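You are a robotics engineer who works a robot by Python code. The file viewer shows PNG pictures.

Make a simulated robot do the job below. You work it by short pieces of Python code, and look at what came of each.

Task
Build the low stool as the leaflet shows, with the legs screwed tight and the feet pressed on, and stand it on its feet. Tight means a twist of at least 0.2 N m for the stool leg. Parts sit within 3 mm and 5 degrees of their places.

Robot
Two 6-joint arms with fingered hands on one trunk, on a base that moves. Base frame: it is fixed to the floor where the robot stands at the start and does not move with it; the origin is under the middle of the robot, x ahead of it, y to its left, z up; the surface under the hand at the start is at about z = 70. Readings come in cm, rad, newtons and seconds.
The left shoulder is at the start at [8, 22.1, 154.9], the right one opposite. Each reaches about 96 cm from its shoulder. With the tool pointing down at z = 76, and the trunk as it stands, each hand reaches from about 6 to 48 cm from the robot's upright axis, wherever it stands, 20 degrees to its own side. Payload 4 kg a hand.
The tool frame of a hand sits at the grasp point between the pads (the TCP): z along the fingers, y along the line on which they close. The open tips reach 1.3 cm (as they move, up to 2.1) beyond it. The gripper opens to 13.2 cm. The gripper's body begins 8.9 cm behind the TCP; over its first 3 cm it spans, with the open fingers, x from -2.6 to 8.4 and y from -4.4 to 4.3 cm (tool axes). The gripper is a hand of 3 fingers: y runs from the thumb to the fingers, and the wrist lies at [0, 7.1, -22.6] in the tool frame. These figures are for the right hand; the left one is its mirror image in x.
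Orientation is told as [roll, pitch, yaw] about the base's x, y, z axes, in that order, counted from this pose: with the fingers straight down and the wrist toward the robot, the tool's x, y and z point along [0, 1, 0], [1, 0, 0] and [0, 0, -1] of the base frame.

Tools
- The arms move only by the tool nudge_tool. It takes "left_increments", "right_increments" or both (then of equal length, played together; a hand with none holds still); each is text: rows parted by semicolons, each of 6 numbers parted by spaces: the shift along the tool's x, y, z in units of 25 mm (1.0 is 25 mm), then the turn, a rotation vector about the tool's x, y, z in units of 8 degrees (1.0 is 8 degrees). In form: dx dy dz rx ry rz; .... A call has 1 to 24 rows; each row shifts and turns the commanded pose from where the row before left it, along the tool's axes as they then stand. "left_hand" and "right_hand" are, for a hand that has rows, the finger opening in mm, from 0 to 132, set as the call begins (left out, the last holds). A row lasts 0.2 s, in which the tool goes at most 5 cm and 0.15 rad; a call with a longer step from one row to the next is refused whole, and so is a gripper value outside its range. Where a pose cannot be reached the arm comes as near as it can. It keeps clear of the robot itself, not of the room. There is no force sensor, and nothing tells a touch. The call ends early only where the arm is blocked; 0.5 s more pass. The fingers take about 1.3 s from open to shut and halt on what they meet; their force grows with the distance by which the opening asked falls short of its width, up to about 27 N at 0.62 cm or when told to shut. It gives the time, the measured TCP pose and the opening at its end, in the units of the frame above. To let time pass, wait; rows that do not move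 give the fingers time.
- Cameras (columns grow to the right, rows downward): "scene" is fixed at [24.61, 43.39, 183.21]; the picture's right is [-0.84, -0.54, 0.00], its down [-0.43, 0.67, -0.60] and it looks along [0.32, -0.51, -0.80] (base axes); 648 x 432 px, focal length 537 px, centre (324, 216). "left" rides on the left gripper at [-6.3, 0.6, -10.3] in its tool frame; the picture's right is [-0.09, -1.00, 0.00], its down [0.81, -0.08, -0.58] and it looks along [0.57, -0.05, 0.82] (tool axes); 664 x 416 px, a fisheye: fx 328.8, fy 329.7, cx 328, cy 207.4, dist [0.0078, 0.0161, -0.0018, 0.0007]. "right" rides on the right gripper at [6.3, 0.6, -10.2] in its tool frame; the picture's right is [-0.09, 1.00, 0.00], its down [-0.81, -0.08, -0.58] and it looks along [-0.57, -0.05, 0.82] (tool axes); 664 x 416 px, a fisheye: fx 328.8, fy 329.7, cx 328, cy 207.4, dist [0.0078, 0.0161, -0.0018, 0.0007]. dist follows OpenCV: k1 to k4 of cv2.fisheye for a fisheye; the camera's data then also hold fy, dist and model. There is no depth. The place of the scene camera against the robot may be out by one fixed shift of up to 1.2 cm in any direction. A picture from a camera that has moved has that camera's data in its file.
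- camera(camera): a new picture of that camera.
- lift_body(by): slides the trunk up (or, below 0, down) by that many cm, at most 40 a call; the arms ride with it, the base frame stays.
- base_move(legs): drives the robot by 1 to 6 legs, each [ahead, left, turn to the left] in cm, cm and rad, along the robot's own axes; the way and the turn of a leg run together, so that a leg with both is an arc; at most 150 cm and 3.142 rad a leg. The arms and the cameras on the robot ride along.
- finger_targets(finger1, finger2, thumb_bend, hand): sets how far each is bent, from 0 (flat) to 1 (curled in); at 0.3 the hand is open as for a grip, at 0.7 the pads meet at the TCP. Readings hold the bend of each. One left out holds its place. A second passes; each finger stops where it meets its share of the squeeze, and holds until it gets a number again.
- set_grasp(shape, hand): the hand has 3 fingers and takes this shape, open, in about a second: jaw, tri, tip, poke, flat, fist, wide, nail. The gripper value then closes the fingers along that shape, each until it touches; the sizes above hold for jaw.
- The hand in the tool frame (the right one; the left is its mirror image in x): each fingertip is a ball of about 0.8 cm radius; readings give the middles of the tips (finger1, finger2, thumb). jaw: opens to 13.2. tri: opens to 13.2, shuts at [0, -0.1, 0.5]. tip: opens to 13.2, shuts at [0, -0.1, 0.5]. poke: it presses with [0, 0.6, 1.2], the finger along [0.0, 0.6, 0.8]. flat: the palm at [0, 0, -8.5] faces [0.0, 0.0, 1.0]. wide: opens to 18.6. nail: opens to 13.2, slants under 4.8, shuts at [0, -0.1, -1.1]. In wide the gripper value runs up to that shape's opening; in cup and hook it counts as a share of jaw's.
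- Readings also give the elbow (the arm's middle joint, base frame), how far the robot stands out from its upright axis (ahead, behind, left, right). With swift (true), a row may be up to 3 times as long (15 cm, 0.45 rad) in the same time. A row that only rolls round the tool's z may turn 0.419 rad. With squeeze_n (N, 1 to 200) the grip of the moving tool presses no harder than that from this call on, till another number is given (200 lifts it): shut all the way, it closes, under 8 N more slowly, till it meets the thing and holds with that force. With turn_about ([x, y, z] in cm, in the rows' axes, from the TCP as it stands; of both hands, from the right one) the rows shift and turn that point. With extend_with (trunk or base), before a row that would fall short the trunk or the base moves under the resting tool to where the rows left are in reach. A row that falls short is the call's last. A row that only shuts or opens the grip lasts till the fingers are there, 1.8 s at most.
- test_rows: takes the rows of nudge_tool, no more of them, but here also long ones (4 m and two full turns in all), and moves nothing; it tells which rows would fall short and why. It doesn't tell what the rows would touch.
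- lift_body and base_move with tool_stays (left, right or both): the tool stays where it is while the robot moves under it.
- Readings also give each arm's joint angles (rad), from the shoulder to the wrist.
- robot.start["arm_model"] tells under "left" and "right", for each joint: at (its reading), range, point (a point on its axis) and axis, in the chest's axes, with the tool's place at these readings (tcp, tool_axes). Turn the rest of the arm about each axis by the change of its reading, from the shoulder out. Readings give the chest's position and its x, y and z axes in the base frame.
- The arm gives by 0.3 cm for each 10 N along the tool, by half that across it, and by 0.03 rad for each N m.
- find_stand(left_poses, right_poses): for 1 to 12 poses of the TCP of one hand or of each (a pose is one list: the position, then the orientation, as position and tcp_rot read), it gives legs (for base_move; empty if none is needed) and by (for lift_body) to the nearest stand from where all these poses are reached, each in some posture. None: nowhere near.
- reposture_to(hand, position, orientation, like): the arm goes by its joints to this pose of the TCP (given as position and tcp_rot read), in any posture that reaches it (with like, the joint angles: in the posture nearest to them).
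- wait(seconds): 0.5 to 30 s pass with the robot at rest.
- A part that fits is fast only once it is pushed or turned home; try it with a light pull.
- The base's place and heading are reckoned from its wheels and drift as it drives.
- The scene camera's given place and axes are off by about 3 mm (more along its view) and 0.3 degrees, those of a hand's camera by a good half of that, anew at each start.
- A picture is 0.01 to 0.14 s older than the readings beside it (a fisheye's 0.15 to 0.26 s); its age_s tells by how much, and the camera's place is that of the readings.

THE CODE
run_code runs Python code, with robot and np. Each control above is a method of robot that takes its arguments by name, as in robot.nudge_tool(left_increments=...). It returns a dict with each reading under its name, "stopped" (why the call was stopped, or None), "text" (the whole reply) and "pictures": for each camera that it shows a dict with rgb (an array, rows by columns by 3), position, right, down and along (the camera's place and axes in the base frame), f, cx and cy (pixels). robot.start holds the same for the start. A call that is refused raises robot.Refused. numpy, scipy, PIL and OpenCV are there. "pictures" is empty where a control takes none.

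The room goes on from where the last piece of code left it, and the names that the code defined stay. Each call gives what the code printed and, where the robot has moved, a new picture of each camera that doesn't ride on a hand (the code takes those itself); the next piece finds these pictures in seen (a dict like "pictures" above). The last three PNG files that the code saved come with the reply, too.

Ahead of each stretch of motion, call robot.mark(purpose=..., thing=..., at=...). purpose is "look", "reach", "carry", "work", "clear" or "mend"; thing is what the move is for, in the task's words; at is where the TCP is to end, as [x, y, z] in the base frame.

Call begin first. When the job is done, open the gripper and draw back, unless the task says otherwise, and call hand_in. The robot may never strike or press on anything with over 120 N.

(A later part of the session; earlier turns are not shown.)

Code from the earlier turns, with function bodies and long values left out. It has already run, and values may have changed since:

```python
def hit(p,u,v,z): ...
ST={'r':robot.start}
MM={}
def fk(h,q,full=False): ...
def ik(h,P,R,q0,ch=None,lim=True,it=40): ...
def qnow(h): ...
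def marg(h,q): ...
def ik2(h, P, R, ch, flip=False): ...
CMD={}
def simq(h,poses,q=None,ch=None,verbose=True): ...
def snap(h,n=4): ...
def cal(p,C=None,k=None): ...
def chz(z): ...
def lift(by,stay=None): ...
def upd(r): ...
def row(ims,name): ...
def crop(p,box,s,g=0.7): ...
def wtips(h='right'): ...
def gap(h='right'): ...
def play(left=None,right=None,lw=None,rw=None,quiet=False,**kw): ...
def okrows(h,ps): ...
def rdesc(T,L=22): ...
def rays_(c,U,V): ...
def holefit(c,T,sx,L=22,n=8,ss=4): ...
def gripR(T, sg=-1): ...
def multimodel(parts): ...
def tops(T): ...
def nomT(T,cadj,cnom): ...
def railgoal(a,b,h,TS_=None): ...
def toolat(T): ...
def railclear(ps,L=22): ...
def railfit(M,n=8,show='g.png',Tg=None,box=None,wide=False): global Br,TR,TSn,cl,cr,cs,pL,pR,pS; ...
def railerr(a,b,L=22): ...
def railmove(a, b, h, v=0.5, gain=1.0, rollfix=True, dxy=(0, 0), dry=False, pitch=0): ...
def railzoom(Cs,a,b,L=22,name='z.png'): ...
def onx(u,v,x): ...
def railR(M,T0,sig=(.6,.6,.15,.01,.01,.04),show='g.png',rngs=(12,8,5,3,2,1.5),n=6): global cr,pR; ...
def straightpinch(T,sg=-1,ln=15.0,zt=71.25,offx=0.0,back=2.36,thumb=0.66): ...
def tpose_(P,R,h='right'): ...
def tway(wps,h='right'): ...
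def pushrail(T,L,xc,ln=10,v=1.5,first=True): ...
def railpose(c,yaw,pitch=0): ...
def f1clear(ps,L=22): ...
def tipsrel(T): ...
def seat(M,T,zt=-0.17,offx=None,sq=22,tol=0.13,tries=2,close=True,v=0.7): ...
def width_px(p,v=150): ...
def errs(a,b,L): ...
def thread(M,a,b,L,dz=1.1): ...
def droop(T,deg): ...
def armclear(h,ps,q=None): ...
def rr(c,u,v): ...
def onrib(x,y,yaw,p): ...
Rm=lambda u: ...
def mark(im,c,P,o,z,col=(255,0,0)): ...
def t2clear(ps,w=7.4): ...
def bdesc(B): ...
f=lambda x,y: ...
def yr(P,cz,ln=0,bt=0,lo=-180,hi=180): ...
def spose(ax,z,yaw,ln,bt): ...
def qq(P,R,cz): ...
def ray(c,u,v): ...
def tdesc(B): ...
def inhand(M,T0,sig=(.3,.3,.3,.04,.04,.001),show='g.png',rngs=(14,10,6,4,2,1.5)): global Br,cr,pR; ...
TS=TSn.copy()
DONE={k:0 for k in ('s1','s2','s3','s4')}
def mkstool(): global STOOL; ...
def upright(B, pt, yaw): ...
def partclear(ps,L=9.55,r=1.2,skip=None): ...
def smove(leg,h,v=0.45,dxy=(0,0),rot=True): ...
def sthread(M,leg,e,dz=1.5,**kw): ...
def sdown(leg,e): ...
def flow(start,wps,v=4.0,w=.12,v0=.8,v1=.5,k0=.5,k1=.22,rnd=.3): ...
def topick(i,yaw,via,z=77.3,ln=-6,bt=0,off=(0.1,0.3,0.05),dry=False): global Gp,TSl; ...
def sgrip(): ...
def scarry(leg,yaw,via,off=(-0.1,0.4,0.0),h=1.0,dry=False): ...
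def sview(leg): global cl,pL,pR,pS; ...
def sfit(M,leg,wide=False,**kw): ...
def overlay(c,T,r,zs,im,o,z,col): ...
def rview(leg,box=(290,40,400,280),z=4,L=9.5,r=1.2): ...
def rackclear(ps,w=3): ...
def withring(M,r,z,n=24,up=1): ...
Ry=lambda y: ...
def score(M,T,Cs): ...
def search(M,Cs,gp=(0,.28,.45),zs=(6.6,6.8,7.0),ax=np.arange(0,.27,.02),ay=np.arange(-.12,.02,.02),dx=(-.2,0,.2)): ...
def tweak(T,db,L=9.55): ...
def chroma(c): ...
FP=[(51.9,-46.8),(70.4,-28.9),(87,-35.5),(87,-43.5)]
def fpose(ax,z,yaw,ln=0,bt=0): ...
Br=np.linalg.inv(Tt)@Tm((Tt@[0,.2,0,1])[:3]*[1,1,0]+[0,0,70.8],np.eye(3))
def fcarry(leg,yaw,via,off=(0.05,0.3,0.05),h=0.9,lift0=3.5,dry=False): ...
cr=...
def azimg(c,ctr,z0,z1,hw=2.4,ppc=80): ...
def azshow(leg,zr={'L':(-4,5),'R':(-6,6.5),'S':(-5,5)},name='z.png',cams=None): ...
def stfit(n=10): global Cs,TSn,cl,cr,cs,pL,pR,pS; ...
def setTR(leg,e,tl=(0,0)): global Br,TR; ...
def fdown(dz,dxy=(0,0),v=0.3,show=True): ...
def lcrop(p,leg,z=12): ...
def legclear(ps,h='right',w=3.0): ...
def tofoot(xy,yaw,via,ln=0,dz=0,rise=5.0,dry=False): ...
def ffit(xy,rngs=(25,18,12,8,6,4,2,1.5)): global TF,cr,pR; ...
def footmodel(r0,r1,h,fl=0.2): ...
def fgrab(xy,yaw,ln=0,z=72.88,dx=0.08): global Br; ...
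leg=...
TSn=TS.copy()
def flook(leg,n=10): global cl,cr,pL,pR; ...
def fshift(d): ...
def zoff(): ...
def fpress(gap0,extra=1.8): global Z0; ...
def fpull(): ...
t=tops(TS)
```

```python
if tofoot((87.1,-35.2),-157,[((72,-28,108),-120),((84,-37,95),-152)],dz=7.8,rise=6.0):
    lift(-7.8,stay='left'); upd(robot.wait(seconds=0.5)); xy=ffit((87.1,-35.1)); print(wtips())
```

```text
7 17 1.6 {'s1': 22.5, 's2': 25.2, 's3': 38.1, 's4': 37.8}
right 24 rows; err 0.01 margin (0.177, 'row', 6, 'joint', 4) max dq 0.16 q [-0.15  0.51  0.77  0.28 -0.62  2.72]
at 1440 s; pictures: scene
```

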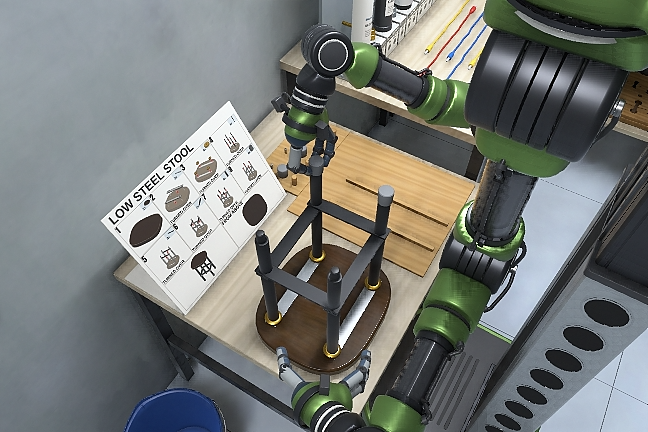

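```python
if tofoot((87.1,-35.2),-157,[((70,-25,112),-115),((84,-37,95),-152)],dz=7.8,rise=6.2):
    lift(-7.8,stay='left'); upd(robot.wait(seconds=0.5)); xy=ffit((87.1,-35.1)); print(wtips())
```

```text
7 17 2.9 {'s1': 22.7, 's2': 25.2, 's3': 38.3, 's4': 38.2}
right 24 rows; err 0.01 margin (0.172, 'row', 6, 'joint', 4) max dq 0.16 q [-0.15  0.51  0.77  0.28 -0.62  2.72]
right t=1445.5 [ 87.18 -35.24  83.64] [  -0.11    0.17 -156.99] w 4.61 | meas-cmd [0.05 0.18 0.14] [ 0.17 -0.11  0.01] chest [20.16, -24.38, 150.29]
left t=1447.3 [43.3  12.61 95.94] [  56.21    4.53 -151.89] w 12.46 | meas-cmd [ 0.07 -0.08  0.29] [0.11 0.06 0.03] chest [20.18, -24.37, 142.57]
right t=1447.3 [ 87.25 -35.27  75.8 ] [  -0.06    0.17 -156.99] w 4.61 | meas-cmd [0.12 0.15 0.1 ] [ 0.12 -0.14  0.01] chest [20.18, -24.37, 142.57]
R n {0: 35} med 0.42 dcam [-0.  0. -0.] [ 0. -0. -0.] bias -0.09
[ 86.76 -34.79  70.77] [ 0. -0.  1.] in tool [-0.64  0.28  3.02]
[[ 84.8  -37.55  75.21]
 [ 84.01 -35.28  75.16]
 [ 90.22 -33.99  75.44]]
at 1448 s; pictures: scene, a.png, g.png
```

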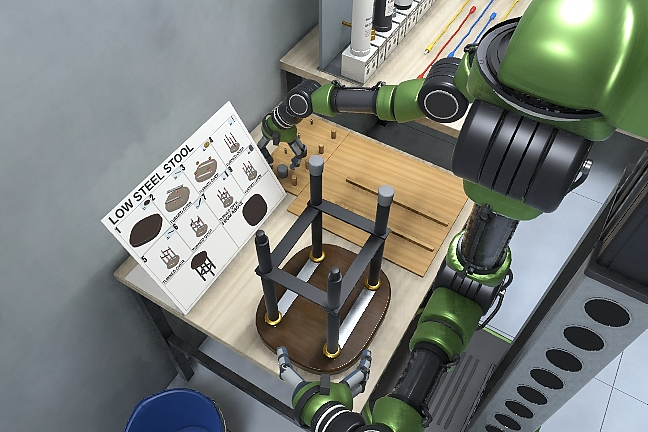

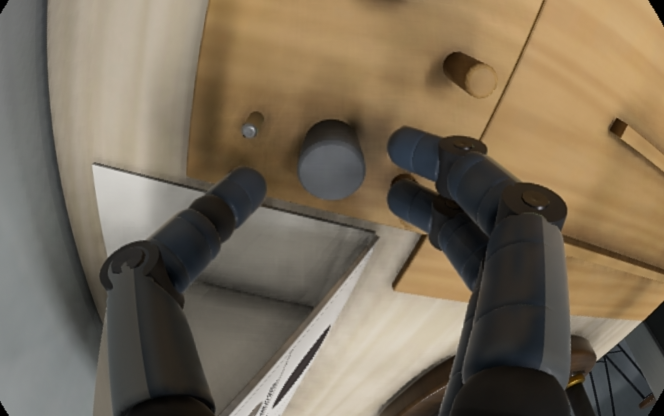

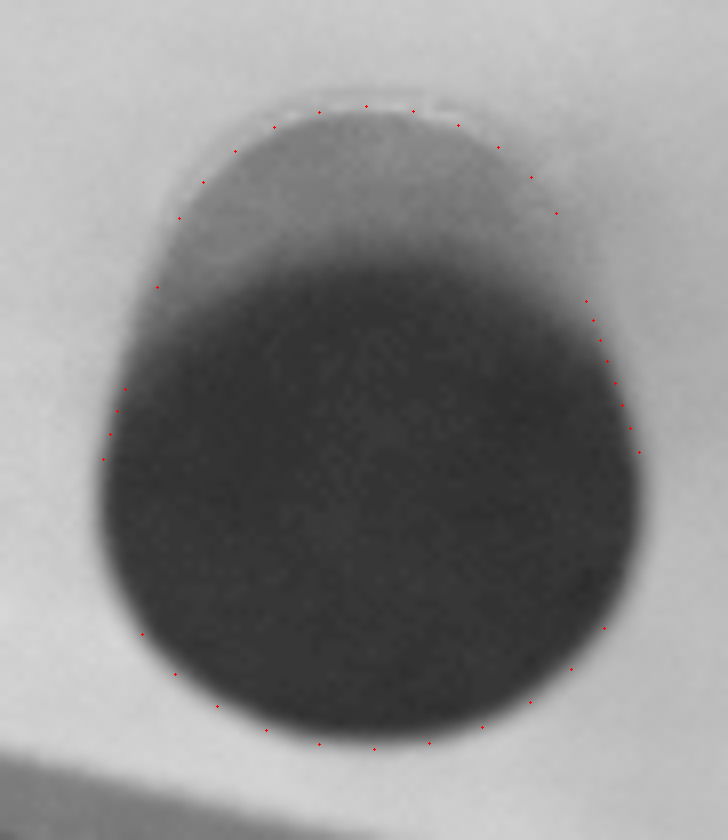

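```python
print('leg pin',hit(cr,249.5,130,72.6),'sleeve pin',hit(cr,481,80,73.8), hit(cr,458,65,70.8))
if fgrab((86.76,-34.79),-147,dx=-0.1):
    leg='s3'
    if fcarry(leg,-84,[((82,-36,90),-140),((68,-27,110),-112),((56,-13,114),-92)],off=(0.1,0.35,0.1),h=0.8,lift0=6): flook(leg)
```

```text
leg pin [ 90.69 -35.19  72.6 ] sleeve pin [ 82.46 -40.78  73.8 ] [ 82.33 -40.82  70.8 ]
[[ 85.09 -37.2   72.92]
 [ 83.75 -35.15  72.88]
 [ 89.28 -33.13  72.95]]
R n {0: 32} med 0.36 dcam [ 0.  0. -0.] [ 0. -0. -0.] bias -0.03
[ 86.83 -34.8   70.76] [ 0. -0.  1.] in tool [0.11 0.05 0.63]
right t=1452.5 [ 86.82 -34.68  73.38] [   0.17   -0.11 -146.96] w 2.12 | meas-cmd [0.07 0.07 0.14] [-0.21  0.    0.04] chest [20.15, -24.45, 142.24]
[[1.17, 1.81, 0.45], [-1.23, 1.87, 0.49], [0.01, -1.66, 0.28]] 3.505153348999156
[0.05 0.25 2.1 ] [ 0.    0.04 -1.  ]
27 3.1 0.7 1.6 {'s1': 14.1, 's2': 24.5, 's3': 23.6, 's4': 29.6}
right 27 rows; err 0.01 margin (-0.013, 'row', 17, 'joint', 4) max dq 0.19 q [-1.13  0.48  1.88  0.33 -1.76  2.76]
right hand would fall short: row 15, 16 (row 15: joint 5 at its end (1 is at the shoulder); short by 2.6 cm and 0.052 rad; another posture of the arm reaches the last pose; with extend_with the robot looks for a place from which the rows are in reach)
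at 1453 s; pictures: scene, a.png, g.png, b.png
```

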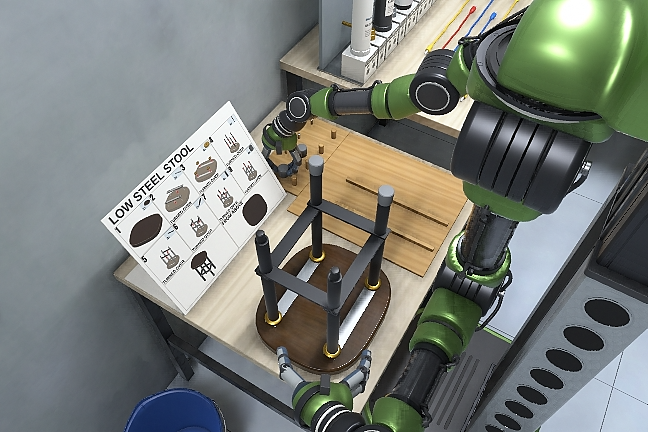

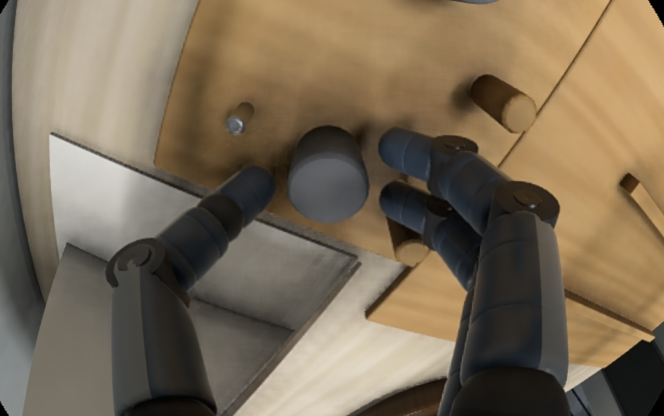

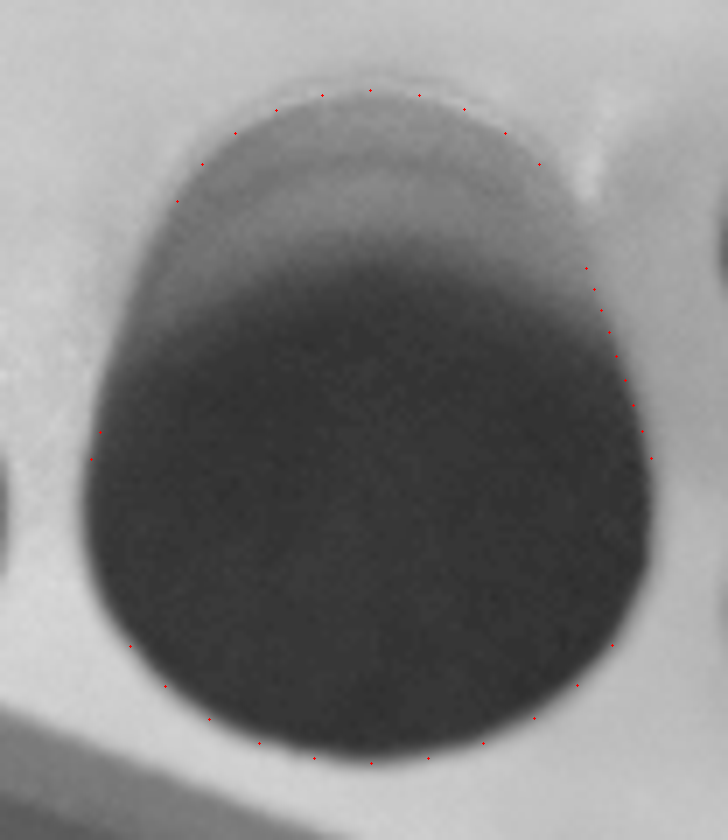

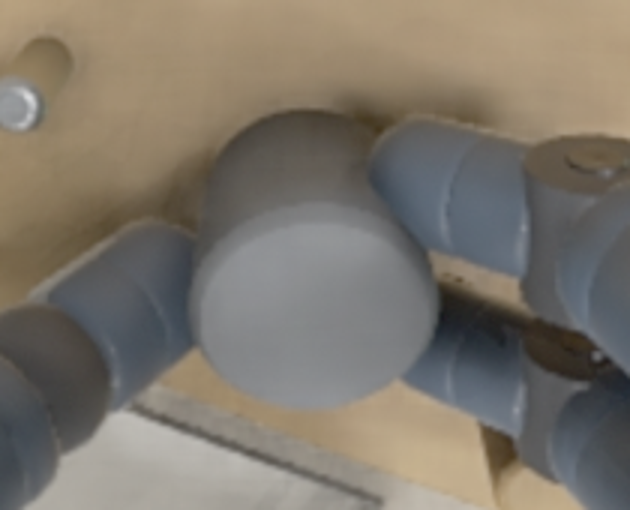

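```python
def fcarry(leg,yaw,via,off=(0.05,0.3,0.05),h=0.9,lift0=3.5,app=(0.3,-2.0,1.6),dry=False):
    tt=tops(TSn)[leg]; G=upright(Br,tt+[0,0,h]-off,yaw); g=CMD['right']; Ry=lambda y: upright(Br,tt,y)[1]
    ps=flow(g,[(g[0]+[0,0,lift0],g[1])]+[(np.array(p,float),Ry(y)) for p,y in via]+[(G[0]+app,G[1]),G],v=3.8,w=.12,v0=.7,k0=.4,v1=.6,k1=.3,rnd=.35)
    pc=partclear(ps,L=3,r=1.45,skip=leg); print(len(ps),pc,partclear(ps,L=3,r=1.45),legclear(ps,w=2),armclear('right',ps)[0]); simq('right',ps)
    if okrows('right',ps) and partclear(ps,L=3,r=1.45)>0.65 and pc>1.8 and legclear(ps,w=2)>1.2 and not dry:
        robot.mark(purpose='carry',thing='foot',at=[round(float(v),1) for v in G[0]])
        play(right=ps); upd(robot.wait(seconds=0.5)); print(gap()); return True
if fcarry(leg,-85,[((82,-35,90),-140),((74,-19,108),-118),((63,-5,112.5),-98)],off=(0.1,0.35,0.1),h=0.85,lift0=6,app=(2.5,-1.2,1.6)): flook(leg)
```

```text
27 3.4 0.8 1.6 {'s1': 13.4, 's2': 20.0, 's3': 23.7, 's4': 29.5}
right 27 rows; err 0.01 margin (0.185, 'row', 19, 'joint', 4) max dq 0.19 q [-1.13  0.48  1.88  0.32 -1.76  2.77]
right t=1459.1 [ 47.4    2.63 109.56] [  0.    -2.35 -84.91] w 2.19 | meas-cmd [-0.07  0.06  0.12] [-0.24  0.15  0.08] chest [20.03, -24.26, 142.25]
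3.4669871646719432
{'L': array([-0.89, -0.45,  0.  ]), 'R': array([-0.02,  1.  ,  0.  ])}
at 1460 s; pictures: scene, z.png
```

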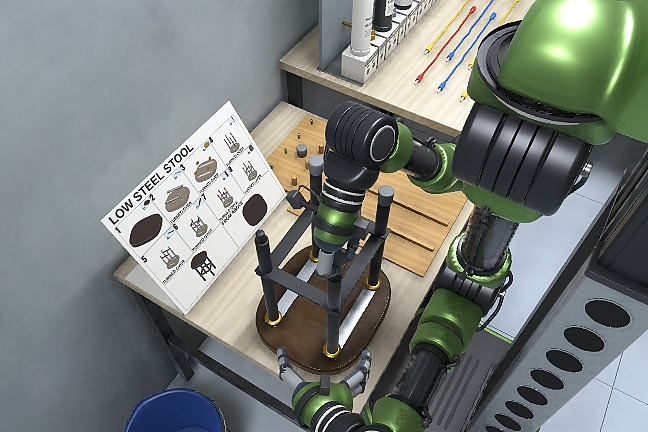

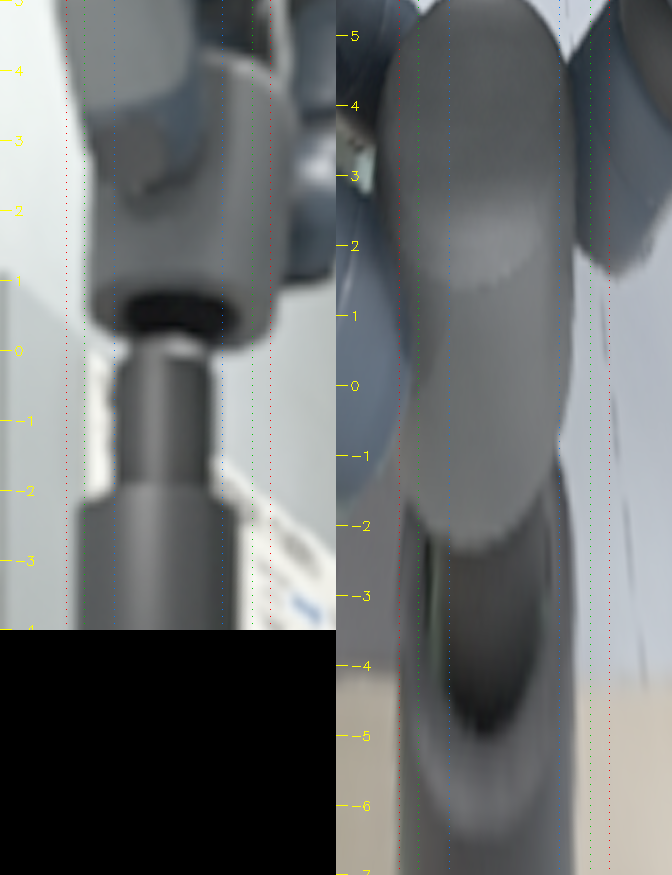

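```python
setTR(leg,np.array([-0.17,-0.19,0.6]),(-3.5,0)); smove(leg,0.3,v=.4); flook(leg)
```

```text
in tool [0.09 0.13 2.36] [-0.06  0.03 -1.  ]
right t=1460.7 [ 47.71   2.87 109.21] [ -3.04  -1.72 -84.74] w 2.19 | meas-cmd [-0.07  0.11  0.07] [ 0.12 -0.26  0.15] chest [20.05, -24.26, 142.25]
{'L': array([-0.89, -0.45,  0.  ]), 'R': array([-0.06,  1.  ,  0.  ])}
at 1461 s; pictures: scene, z.png
```

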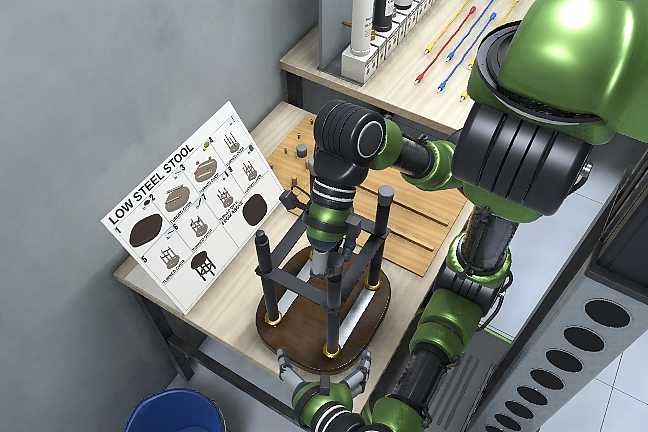

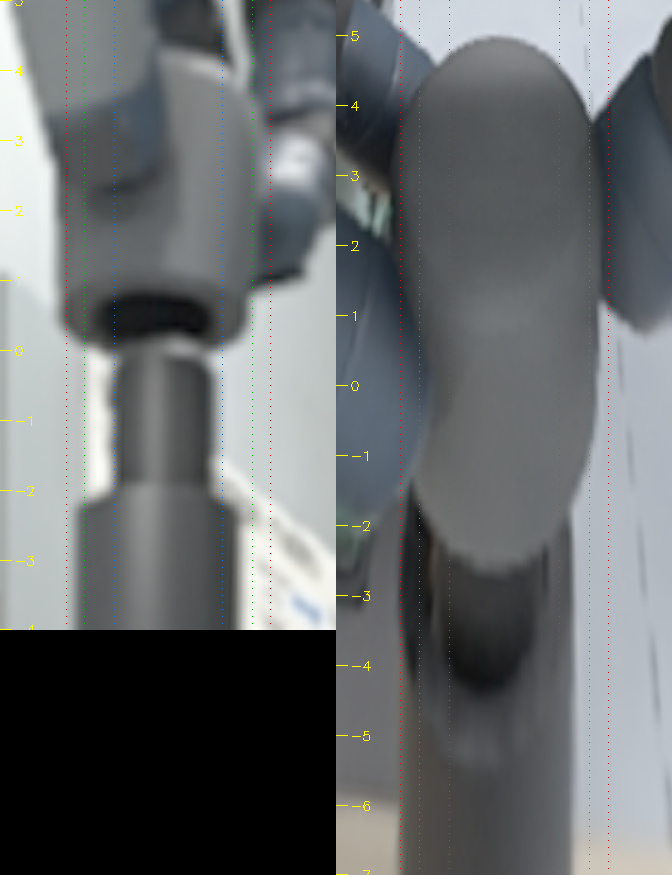

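```python
fshift([-0.05,-0.14,-0.1])
```

```text
moved [-0.15 -0.12 -0.18]
{'L': array([-0.89, -0.45,  0.  ]), 'R': array([-0.06,  1.  ,  0.  ])}
at 1462 s; pictures: scene, z.png
```

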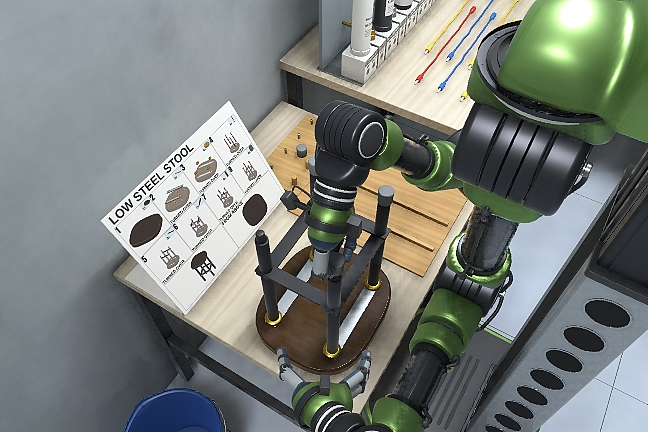

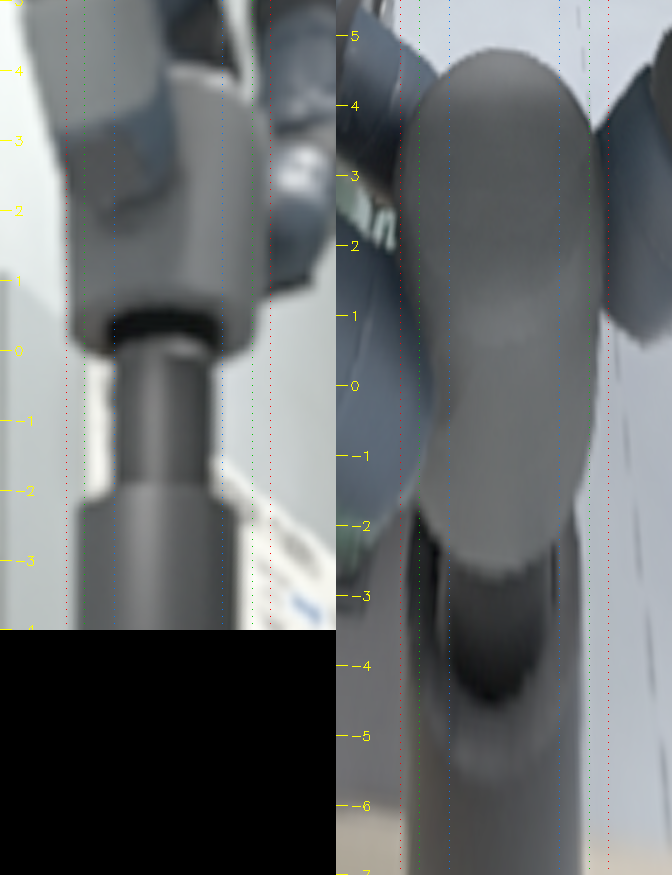

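```python
if fpress(2.5,extra=1.85):
    import shutil; shutil.copy('z.png','a.png')
    gv=zoff()-Z0
    if gv>0.95: fdown(-(gv+0.47),v=.5,show=False); print('give',zoff()-Z0, ST['r']['chest position']); flook(leg)
```

```text
right t=1463.6 [ 47.73   2.76 108.05] [ -3.21  -1.78 -84.68] w 2.18 | meas-cmd [-0.    0.14  0.21] [ 0.04 -0.1   0.2 ] chest [20.05, -24.27, 142.25]
moved [ 0.14 -0.03 -1.01] [[1.14, 1.67, 0.37], [-1.17, 1.81, 0.36], [-0.04, -1.84, 0.38]] 3.5800314244430873
give 0.19000000000001194
right t=1466.6 [ 47.62   2.83 106.28] [ -2.81  -1.32 -84.91] w 2.51 | meas-cmd [-0.11  0.21  1.59] [ 0.54 -0.45 -0.01] chest [19.82, -24.46, 142.12]
moved [-0.06  0.09 -1.96] [[1.18, 1.76, 0.35], [-1.21, 1.9, 0.38], [0.04, -1.62, 0.21]] 3.4534801287976165
give 1.2850000000000037
{'L': array([-0.89, -0.46,  0.  ]), 'R': array([-0.05,  1.  ,  0.  ])}
right t=1468.3 [ 47.67   2.73 106.24] [ -3.21  -2.01 -84.86] w 2.38 | meas-cmd [-0.06  0.11 -0.2 ] [-0.18 -0.12  0.03] chest [20.07, -24.25, 142.22]
moved [ 0.01 -0.15  0.19] [[1.18, 1.71, 0.45], [-1.2, 1.87, 0.53], [0.04, -1.62, 0.21]] 3.4214762895568924
give -0.28000000000000824 [20.08, -24.26, 142.25]
{'L': array([-0.89, -0.45,  0.  ]), 'R': array([-0.06,  1.  ,  0.  ])}
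at 1469 s; pictures: scene, a.png, z.png
```

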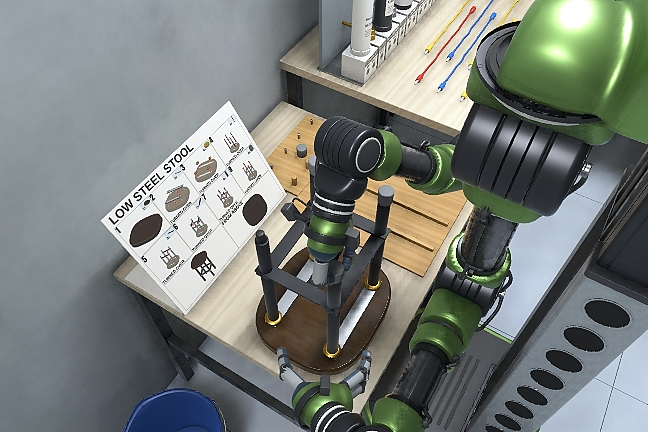

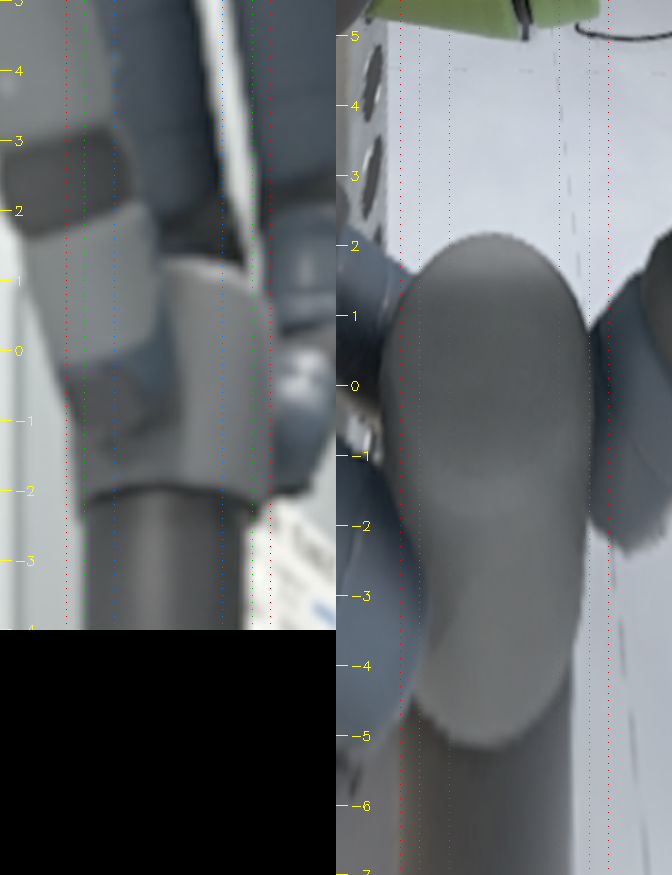

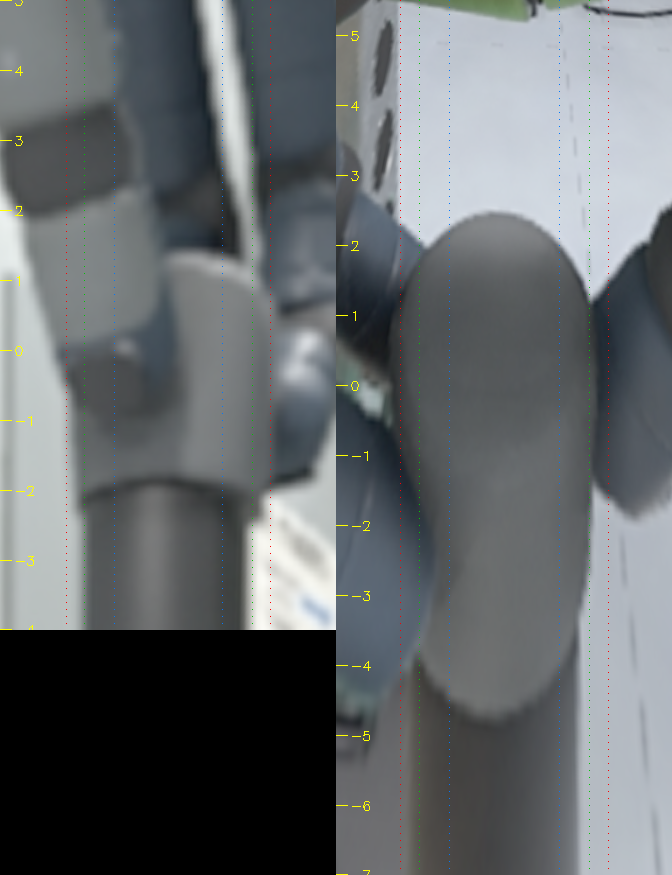

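```python
DONE['s3']=2; mkstool(); cz=142.3
print([qq(*fpose((86.7,-44.1),z,y,0),cz) for z in (72.9,76,82) for y in (-165,-170,-174)])
if tofoot((86.75,-44.1),-168,[((57,-3,113),-92),((70,-12,112.5),-108),((80,-33,98),-145)],rise=6.0):
    upd(robot.wait(seconds=0.5)); xy=ffit((86.7,-44.1)); print(wtips())
```

```text
['0.33(5) w-0.54', '0.15(5) w-0.52', '0.01(5) w-0.51', '0.26(5) w-0.68', '0.11(5) w-0.66', '-0.02(5) w-0.65', '0.19(5) w-0.88', '0.07(5) w-0.86', '-0.04(5) w-0.86']
7 24 3.0 {'s1': 13.7, 's2': 20.7, 's3': 25.2, 's4': 30.4}
right 31 rows; err 0.01 margin (0.146, 'row', 25, 'joint', 5) max dq 0.13 q [-0.01  0.46  0.85  0.22 -0.64  2.81]
right t=1476.0 [ 86.94 -44.35  75.82] [  -0.17    0.06 -167.82] w 4.7 | meas-cmd [0.14 0.01 0.12] [ 0.18 -0.02  0.18] chest [20.13, -24.49, 142.26]
R n {0: 40} med 0.41 dcam [-0.  0. -0.] [ 0. -0. -0.] bias -0.02
[ 86.58 -43.97  70.75] [ 0. -0.  1.] in tool [-0.44  0.27  3.06]
[[ 84.29 -46.18  75.22]
 [ 83.66 -43.83  75.37]
 [ 90.08 -43.67  75.5 ]]
at 1477 s; pictures: scene, a.png, g.png
```

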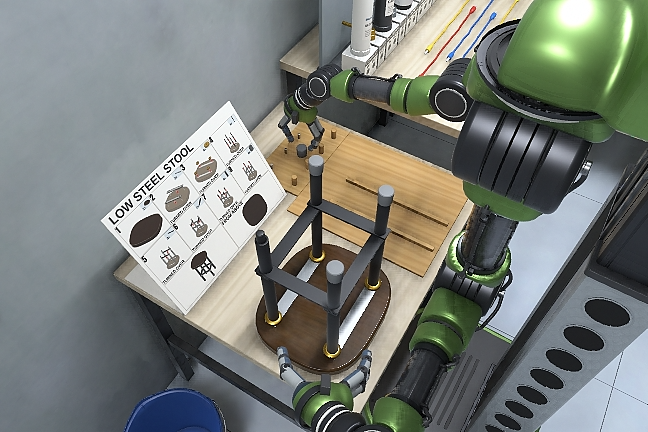

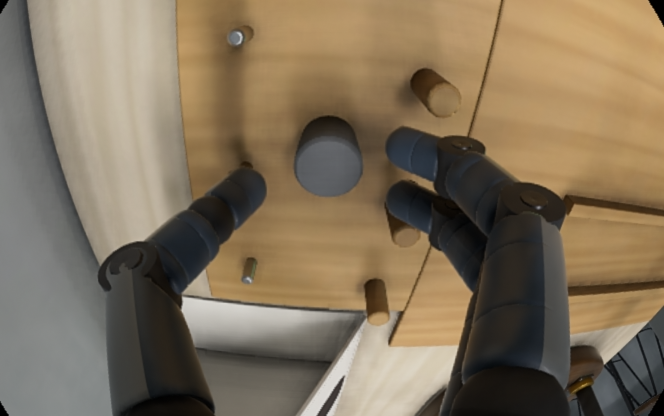

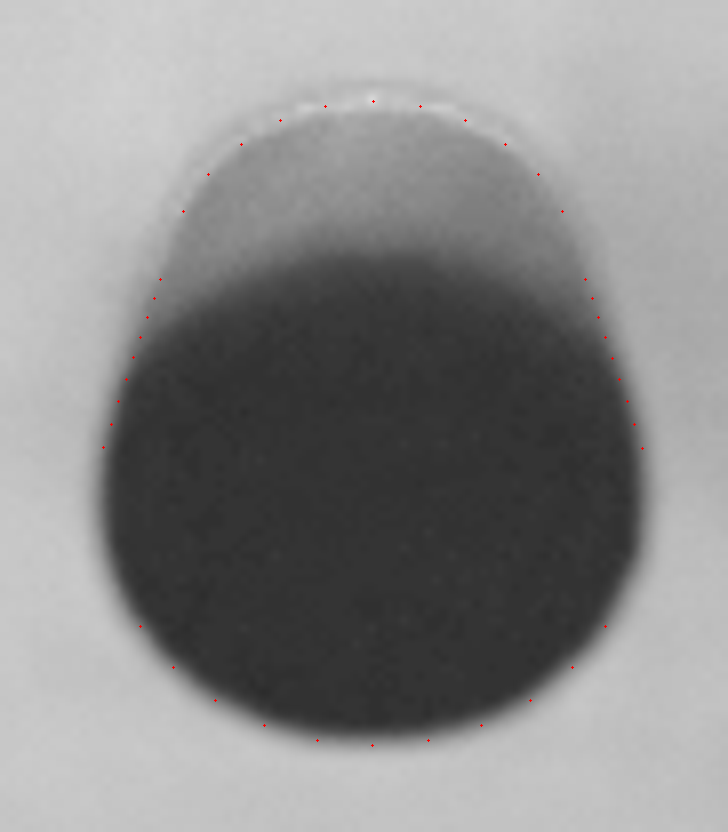

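```python
if fgrab((86.58,-43.97),-168,dx=-0.03):
    leg='s4'
    if fcarry(leg,-95,[((81,-39,90),-150),((73,-19,108),-118)],off=(0.05,0.1,0.1),h=0.85,lift0=5,app=(1.6,-2.5,1.6)): flook(leg)
```

```text
[[ 84.21 -45.53  72.83]
 [ 83.79 -43.21  72.9 ]
 [ 89.57 -43.14  73.07]]
R n {0: 38} med 0.46 dcam [ 0.  0. -0.] [0. 0. 0.] bias 0.41
[ 86.67 -44.03  70.77] [-0. -0.  1.] in tool [0.24 0.12 0.62]
right t=1480.4 [ 86.72 -43.78  73.39] [  -0.23    0.06 -167.82] w 2.27 | meas-cmd [0.09 0.13 0.17] [ 0.24 -0.01  0.18] chest [20.13, -24.48, 142.26]
[[1.17, 1.93, 0.46], [-1.24, 1.4, 0.42], [0.05, -1.83, 0.23]] 3.50130332876202
[0.05 0.24 2.1 ] [-0.    0.03 -1.  ]
25 4.5 0.8 1.7 {'s1': 12.7, 's2': 18.9, 's3': 24.7, 's4': 25.0}
right 25 rows; err 0.01 margin (0.156, 'row', 2, 'joint', 5) max dq 0.16 q [-0.9   0.65  1.56  0.35 -1.63  2.69]
right t=1486.4 [ 62.65   3.43 109.63] [ -0.23  -2.06 -94.82] w 2.31 | meas-cmd [0.07 0.01 0.2 ] [-0.11  0.01  0.17] chest [20.0, -24.23, 142.35]
3.435258360007294
{'L': array([-0.62, -0.78,  0.  ]), 'R': array([0.1, 1. , 0. ])}
at 1487 s; pictures: scene, g.png, b.png, z.png
```

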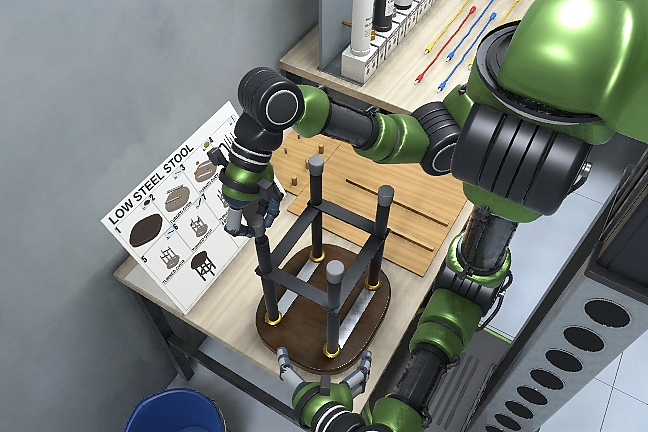

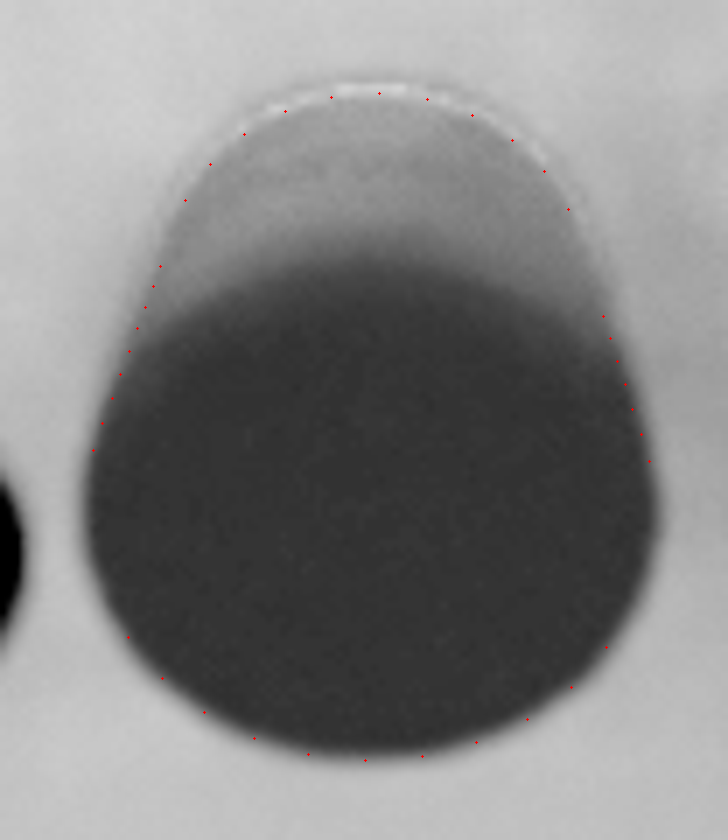

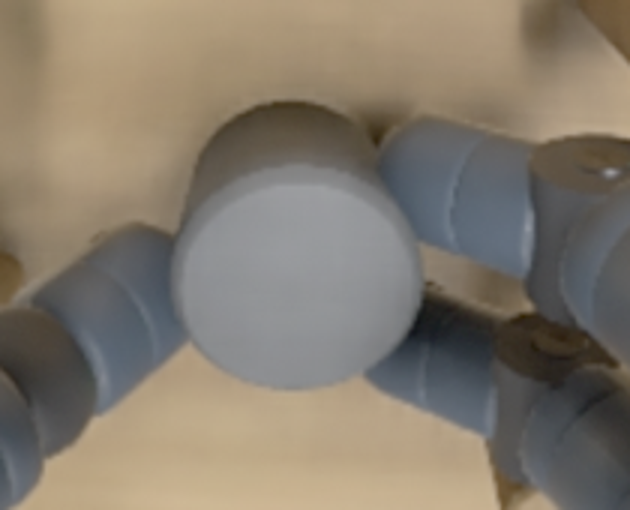

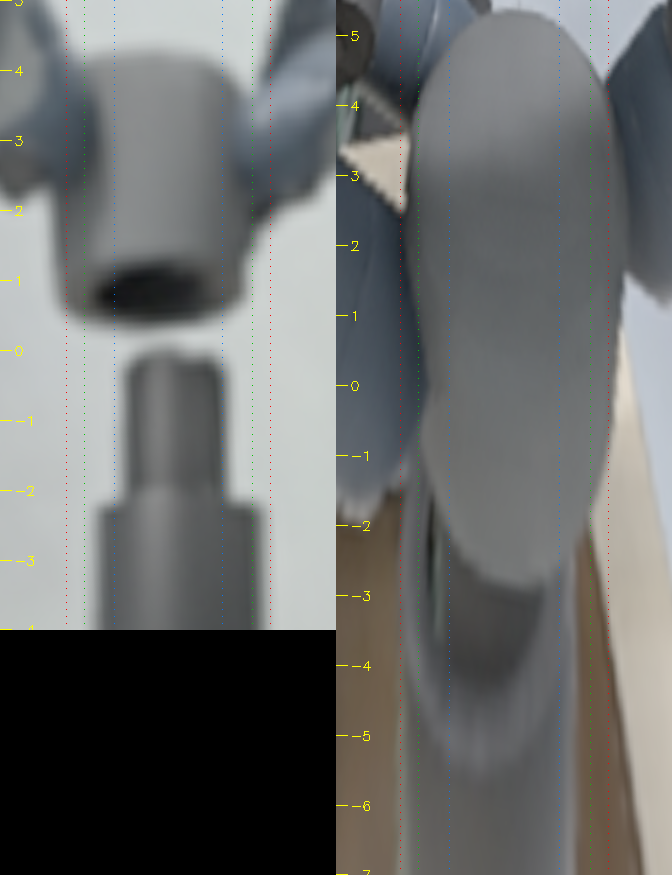

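```python
fshift([-0.16,-0.35,-0.6])
```

```text
moved [-0.27 -0.22 -0.47]
{'L': array([-0.62, -0.78,  0.  ]), 'R': array([0.14, 0.99, 0.  ])}
at 1488 s; pictures: scene, z.png
```

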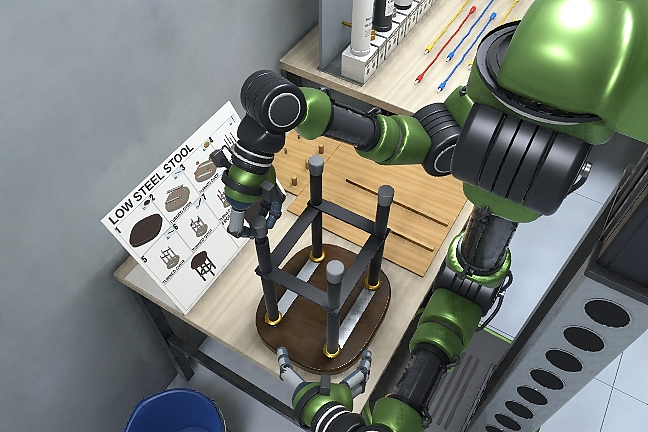

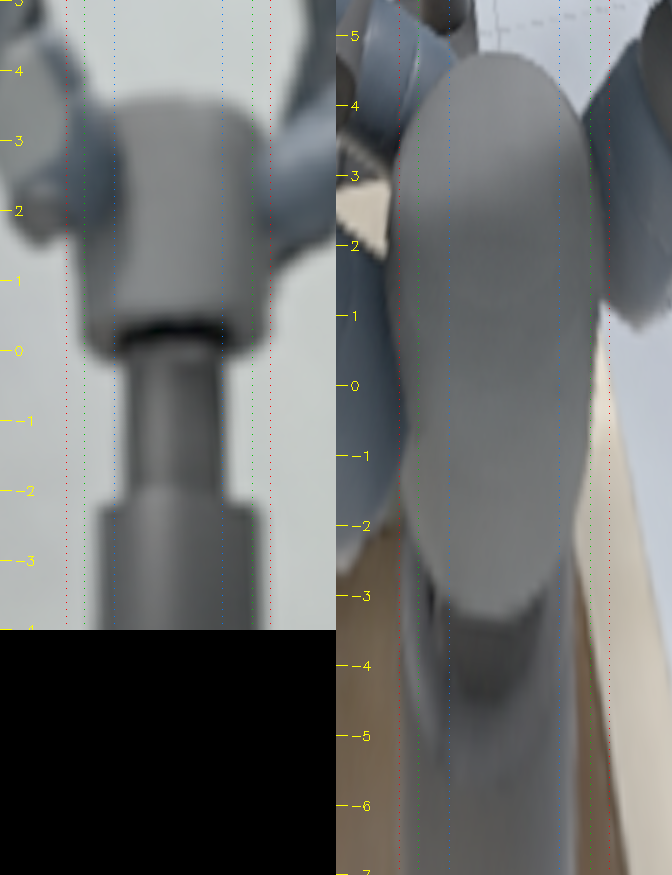

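```python
if fpress(2.42,extra=1.85):
    shutil.copy('z.png','a.png')
    gv=zoff()-Z0
    if gv>0.95: fdown(-(gv+0.45),v=.5,show=False); print('give',zoff()-Z0, ST['r']['chest position']); flook(leg)
```

```text
right t=1489.8 [ 62.3    3.31 107.89] [ -0.11  -2.12 -94.88] w 2.32 | meas-cmd [-0.12  0.24  0.26] [-0.18 -0.1   0.12] chest [20.03, -24.24, 142.35]
moved [-0.04  0.06 -1.27] [[1.18, 1.81, 0.44], [-1.15, 1.33, 0.38], [0.05, -1.83, 0.23]] 3.4047613719613308
give -0.06999999999999318
right t=1492.5 [ 62.39   3.25 106.19] [  0.34  -1.43 -94.88] w 2.46 | meas-cmd [-0.03  0.18  1.63] [ 0.46 -0.61  0.13] chest [19.77, -24.51, 142.22]
moved [ 0.05  0.03 -1.86] [[1.18, 1.81, 0.44], [-1.19, 1.29, 0.24], [-0.03, -1.68, 0.1]] 3.238904135660702
give 1.1749999999999972
{'L': array([-0.61, -0.79,  0.  ]), 'R': array([0.15, 0.99, 0.  ])}
right t=1494.7 [ 62.36   3.3  106.36] [ -0.17  -2.12 -94.94] w 2.36 | meas-cmd [-0.06  0.23  0.17] [-0.18 -0.04  0.06] chest [20.18, -24.32, 142.22]
moved [ 0.01 -0.04  0.36] [[1.24, 1.82, 0.53], [-1.21, 1.39, 0.38], [-0.03, -1.9, 0.19]] 3.5150035561859676
give -0.09000000000000341 [20.18, -24.32, 142.23]
{'L': array([-0.62, -0.79,  0.  ]), 'R': array([0.14, 0.99, 0.  ])}
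at 1495 s; pictures: scene, a.png, z.png
```

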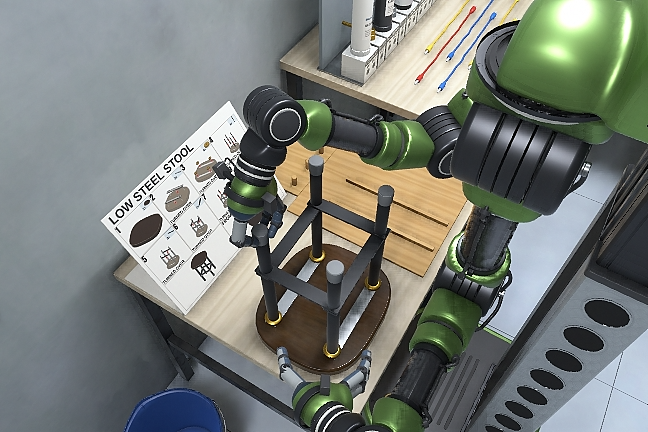

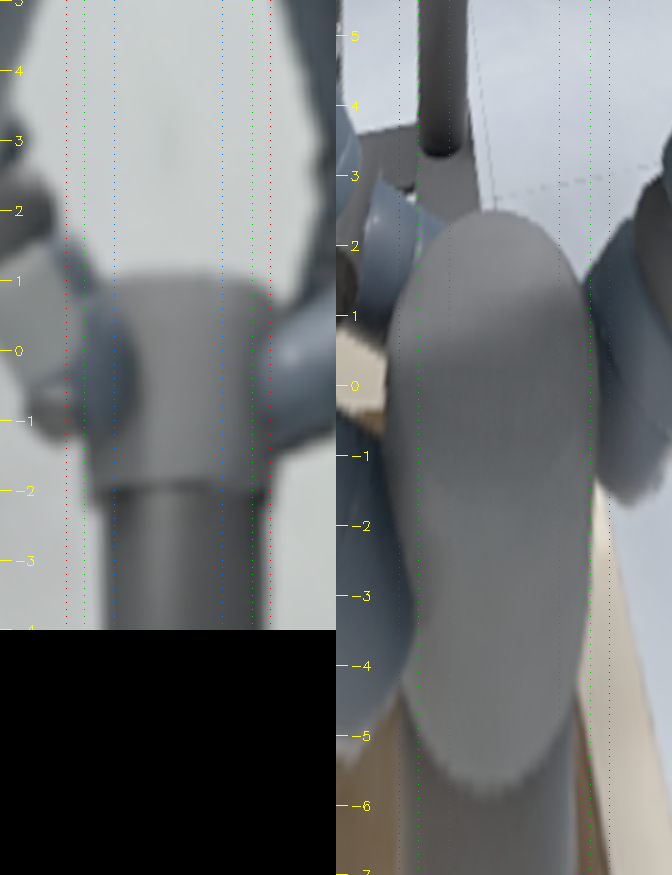

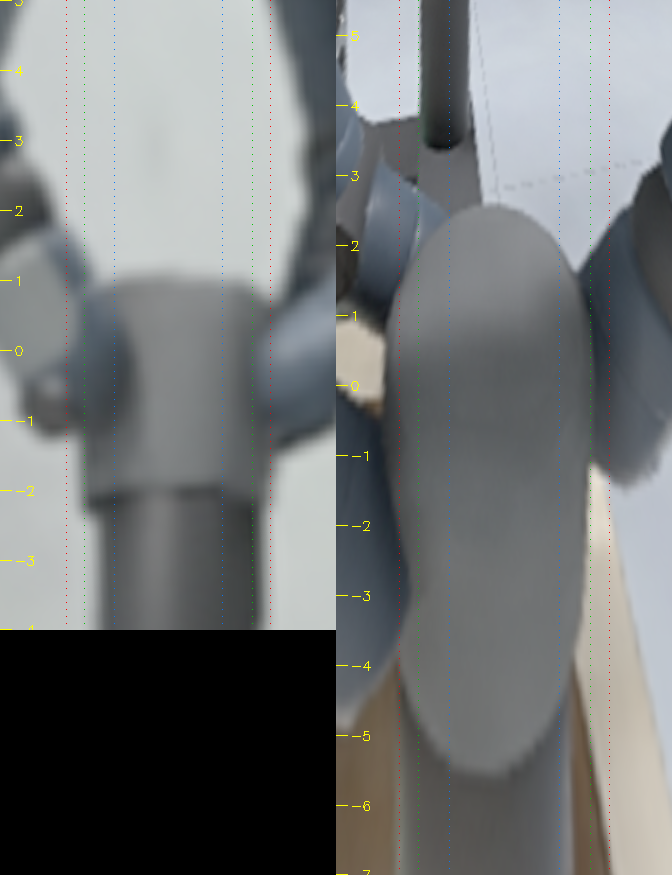

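```python
fdown(-0.2,v=.5,show=False); print('give',zoff()-Z0, ST['r']['chest position']); flook(leg)
```

```text
right t=1495.6 [ 62.38   3.3  106.37] [ -0.29  -2.12 -94.94] w 2.32 | meas-cmd [-0.04  0.23 -0.02] [-0.17  0.07  0.05] chest [20.16, -24.32, 142.22]
moved [0.02 0.   0.02] [[1.24, 1.82, 0.53], [-1.21, 1.39, 0.38], [-0.03, -1.9, 0.19]] 3.5150035561859676
give -0.27000000000001023 [20.13, -24.28, 142.23]
{'L': array([-0.62, -0.79,  0.  ]), 'R': array([0.14, 0.99, 0.  ])}
at 1496 s; pictures: scene, z.png
```

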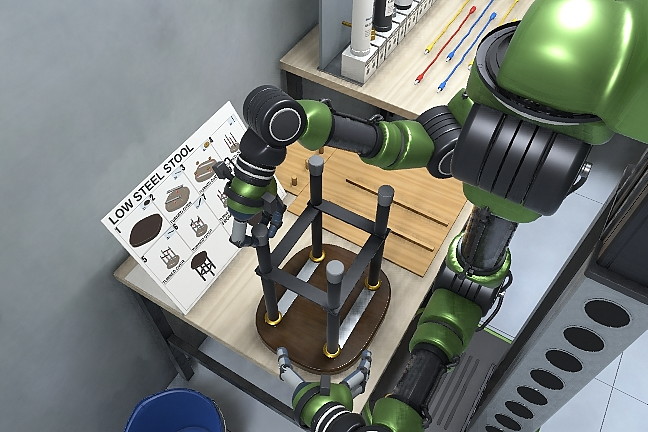

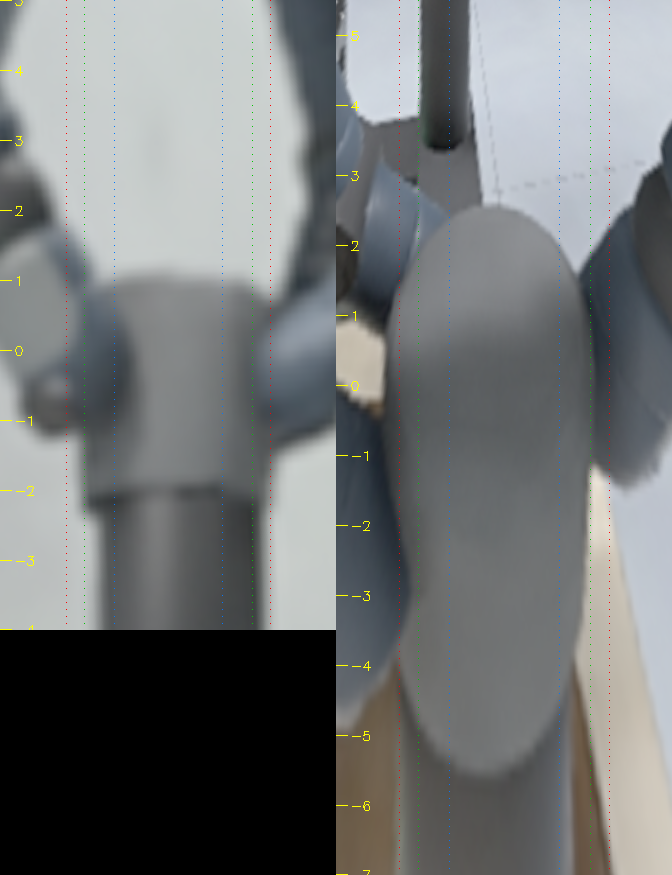

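```python
DONE['s4']=2; mkstool()
print(MM['left']['rng'],MM['right']['rng'])
pS=snap('scene',12); cs=cal(pS); pL=snap('left',8); cl=cal(pL); pR=snap('right',8); cr=cal(pR)
crop(pS,(220,210,440,400),5,.75).save('a.png'); row([crop(pL,(0,0,664,416),1,.7),crop(pR,(0,0,664,416),1,.7)],'b.png')
print(robot.start['text'][:1500])
```

```text
[[-1.87  1.87]
 [-1.15  2.16]
 [ 0.03  2.57]
 [-2.86  2.86]
 [-2.01  2.01]
 [-3.    3.  ]] [[-1.87  1.87]
 [-1.15  2.16]
 [ 0.03  2.57]
 [-2.86  2.86]
 [-2.01  2.01]
 [-3.    3.  ]]
clock: 0.0
left_position: [56.46, 6.19, 91.19]
left_tcp_rot: [0.003, 0.001, 0.0]
left_width: 13.18
left_shape: jaw
left_bend: [0.3, 0.3, 0.3]
left_fingertips: [[-1.21, 7.45, 0.51], [1.21, 7.4, 0.47], [0.06, -7.5, 0.38]]
left_joint angles: [-0.279, 0.648, 0.0, 0.632, 0.19, -1.95, 0.288]
left_elbow: [32.85, 15.02, 127.55]
right_position: [48.89, -47.46, 91.19]
right_tcp_rot: [0.001, 0.002, 0.0]
right_width: 13.2
right_shape: jaw
right_bend: [0.3, 0.3, 0.3]
right_fingertips: [[1.18, 7.38, 0.52], [-1.2, 7.41, 0.51], [-0.06, -7.46, 0.41]]
right_joint angles: [0.489, 0.483, 0.0, 0.916, -0.34, -2.011, -0.538]
right_elbow: [26.15, -31.81, 123.3]
trunk travel left (down, up): [-80.2, 3.8]
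robot x, y, heading: [0.08, -0.16, -0.006]
stands out: [69.7, 29.0, 30.8, 52.9]
chest position: [0.53, -0.25, 154.88]
chest axes: [[1.0, 0.0, -0.0031], [0.0, 1.0, 0.0011], [0.0031, -0.0011, 1.0]]
at 1496 s; pictures: a.png, b.png
```

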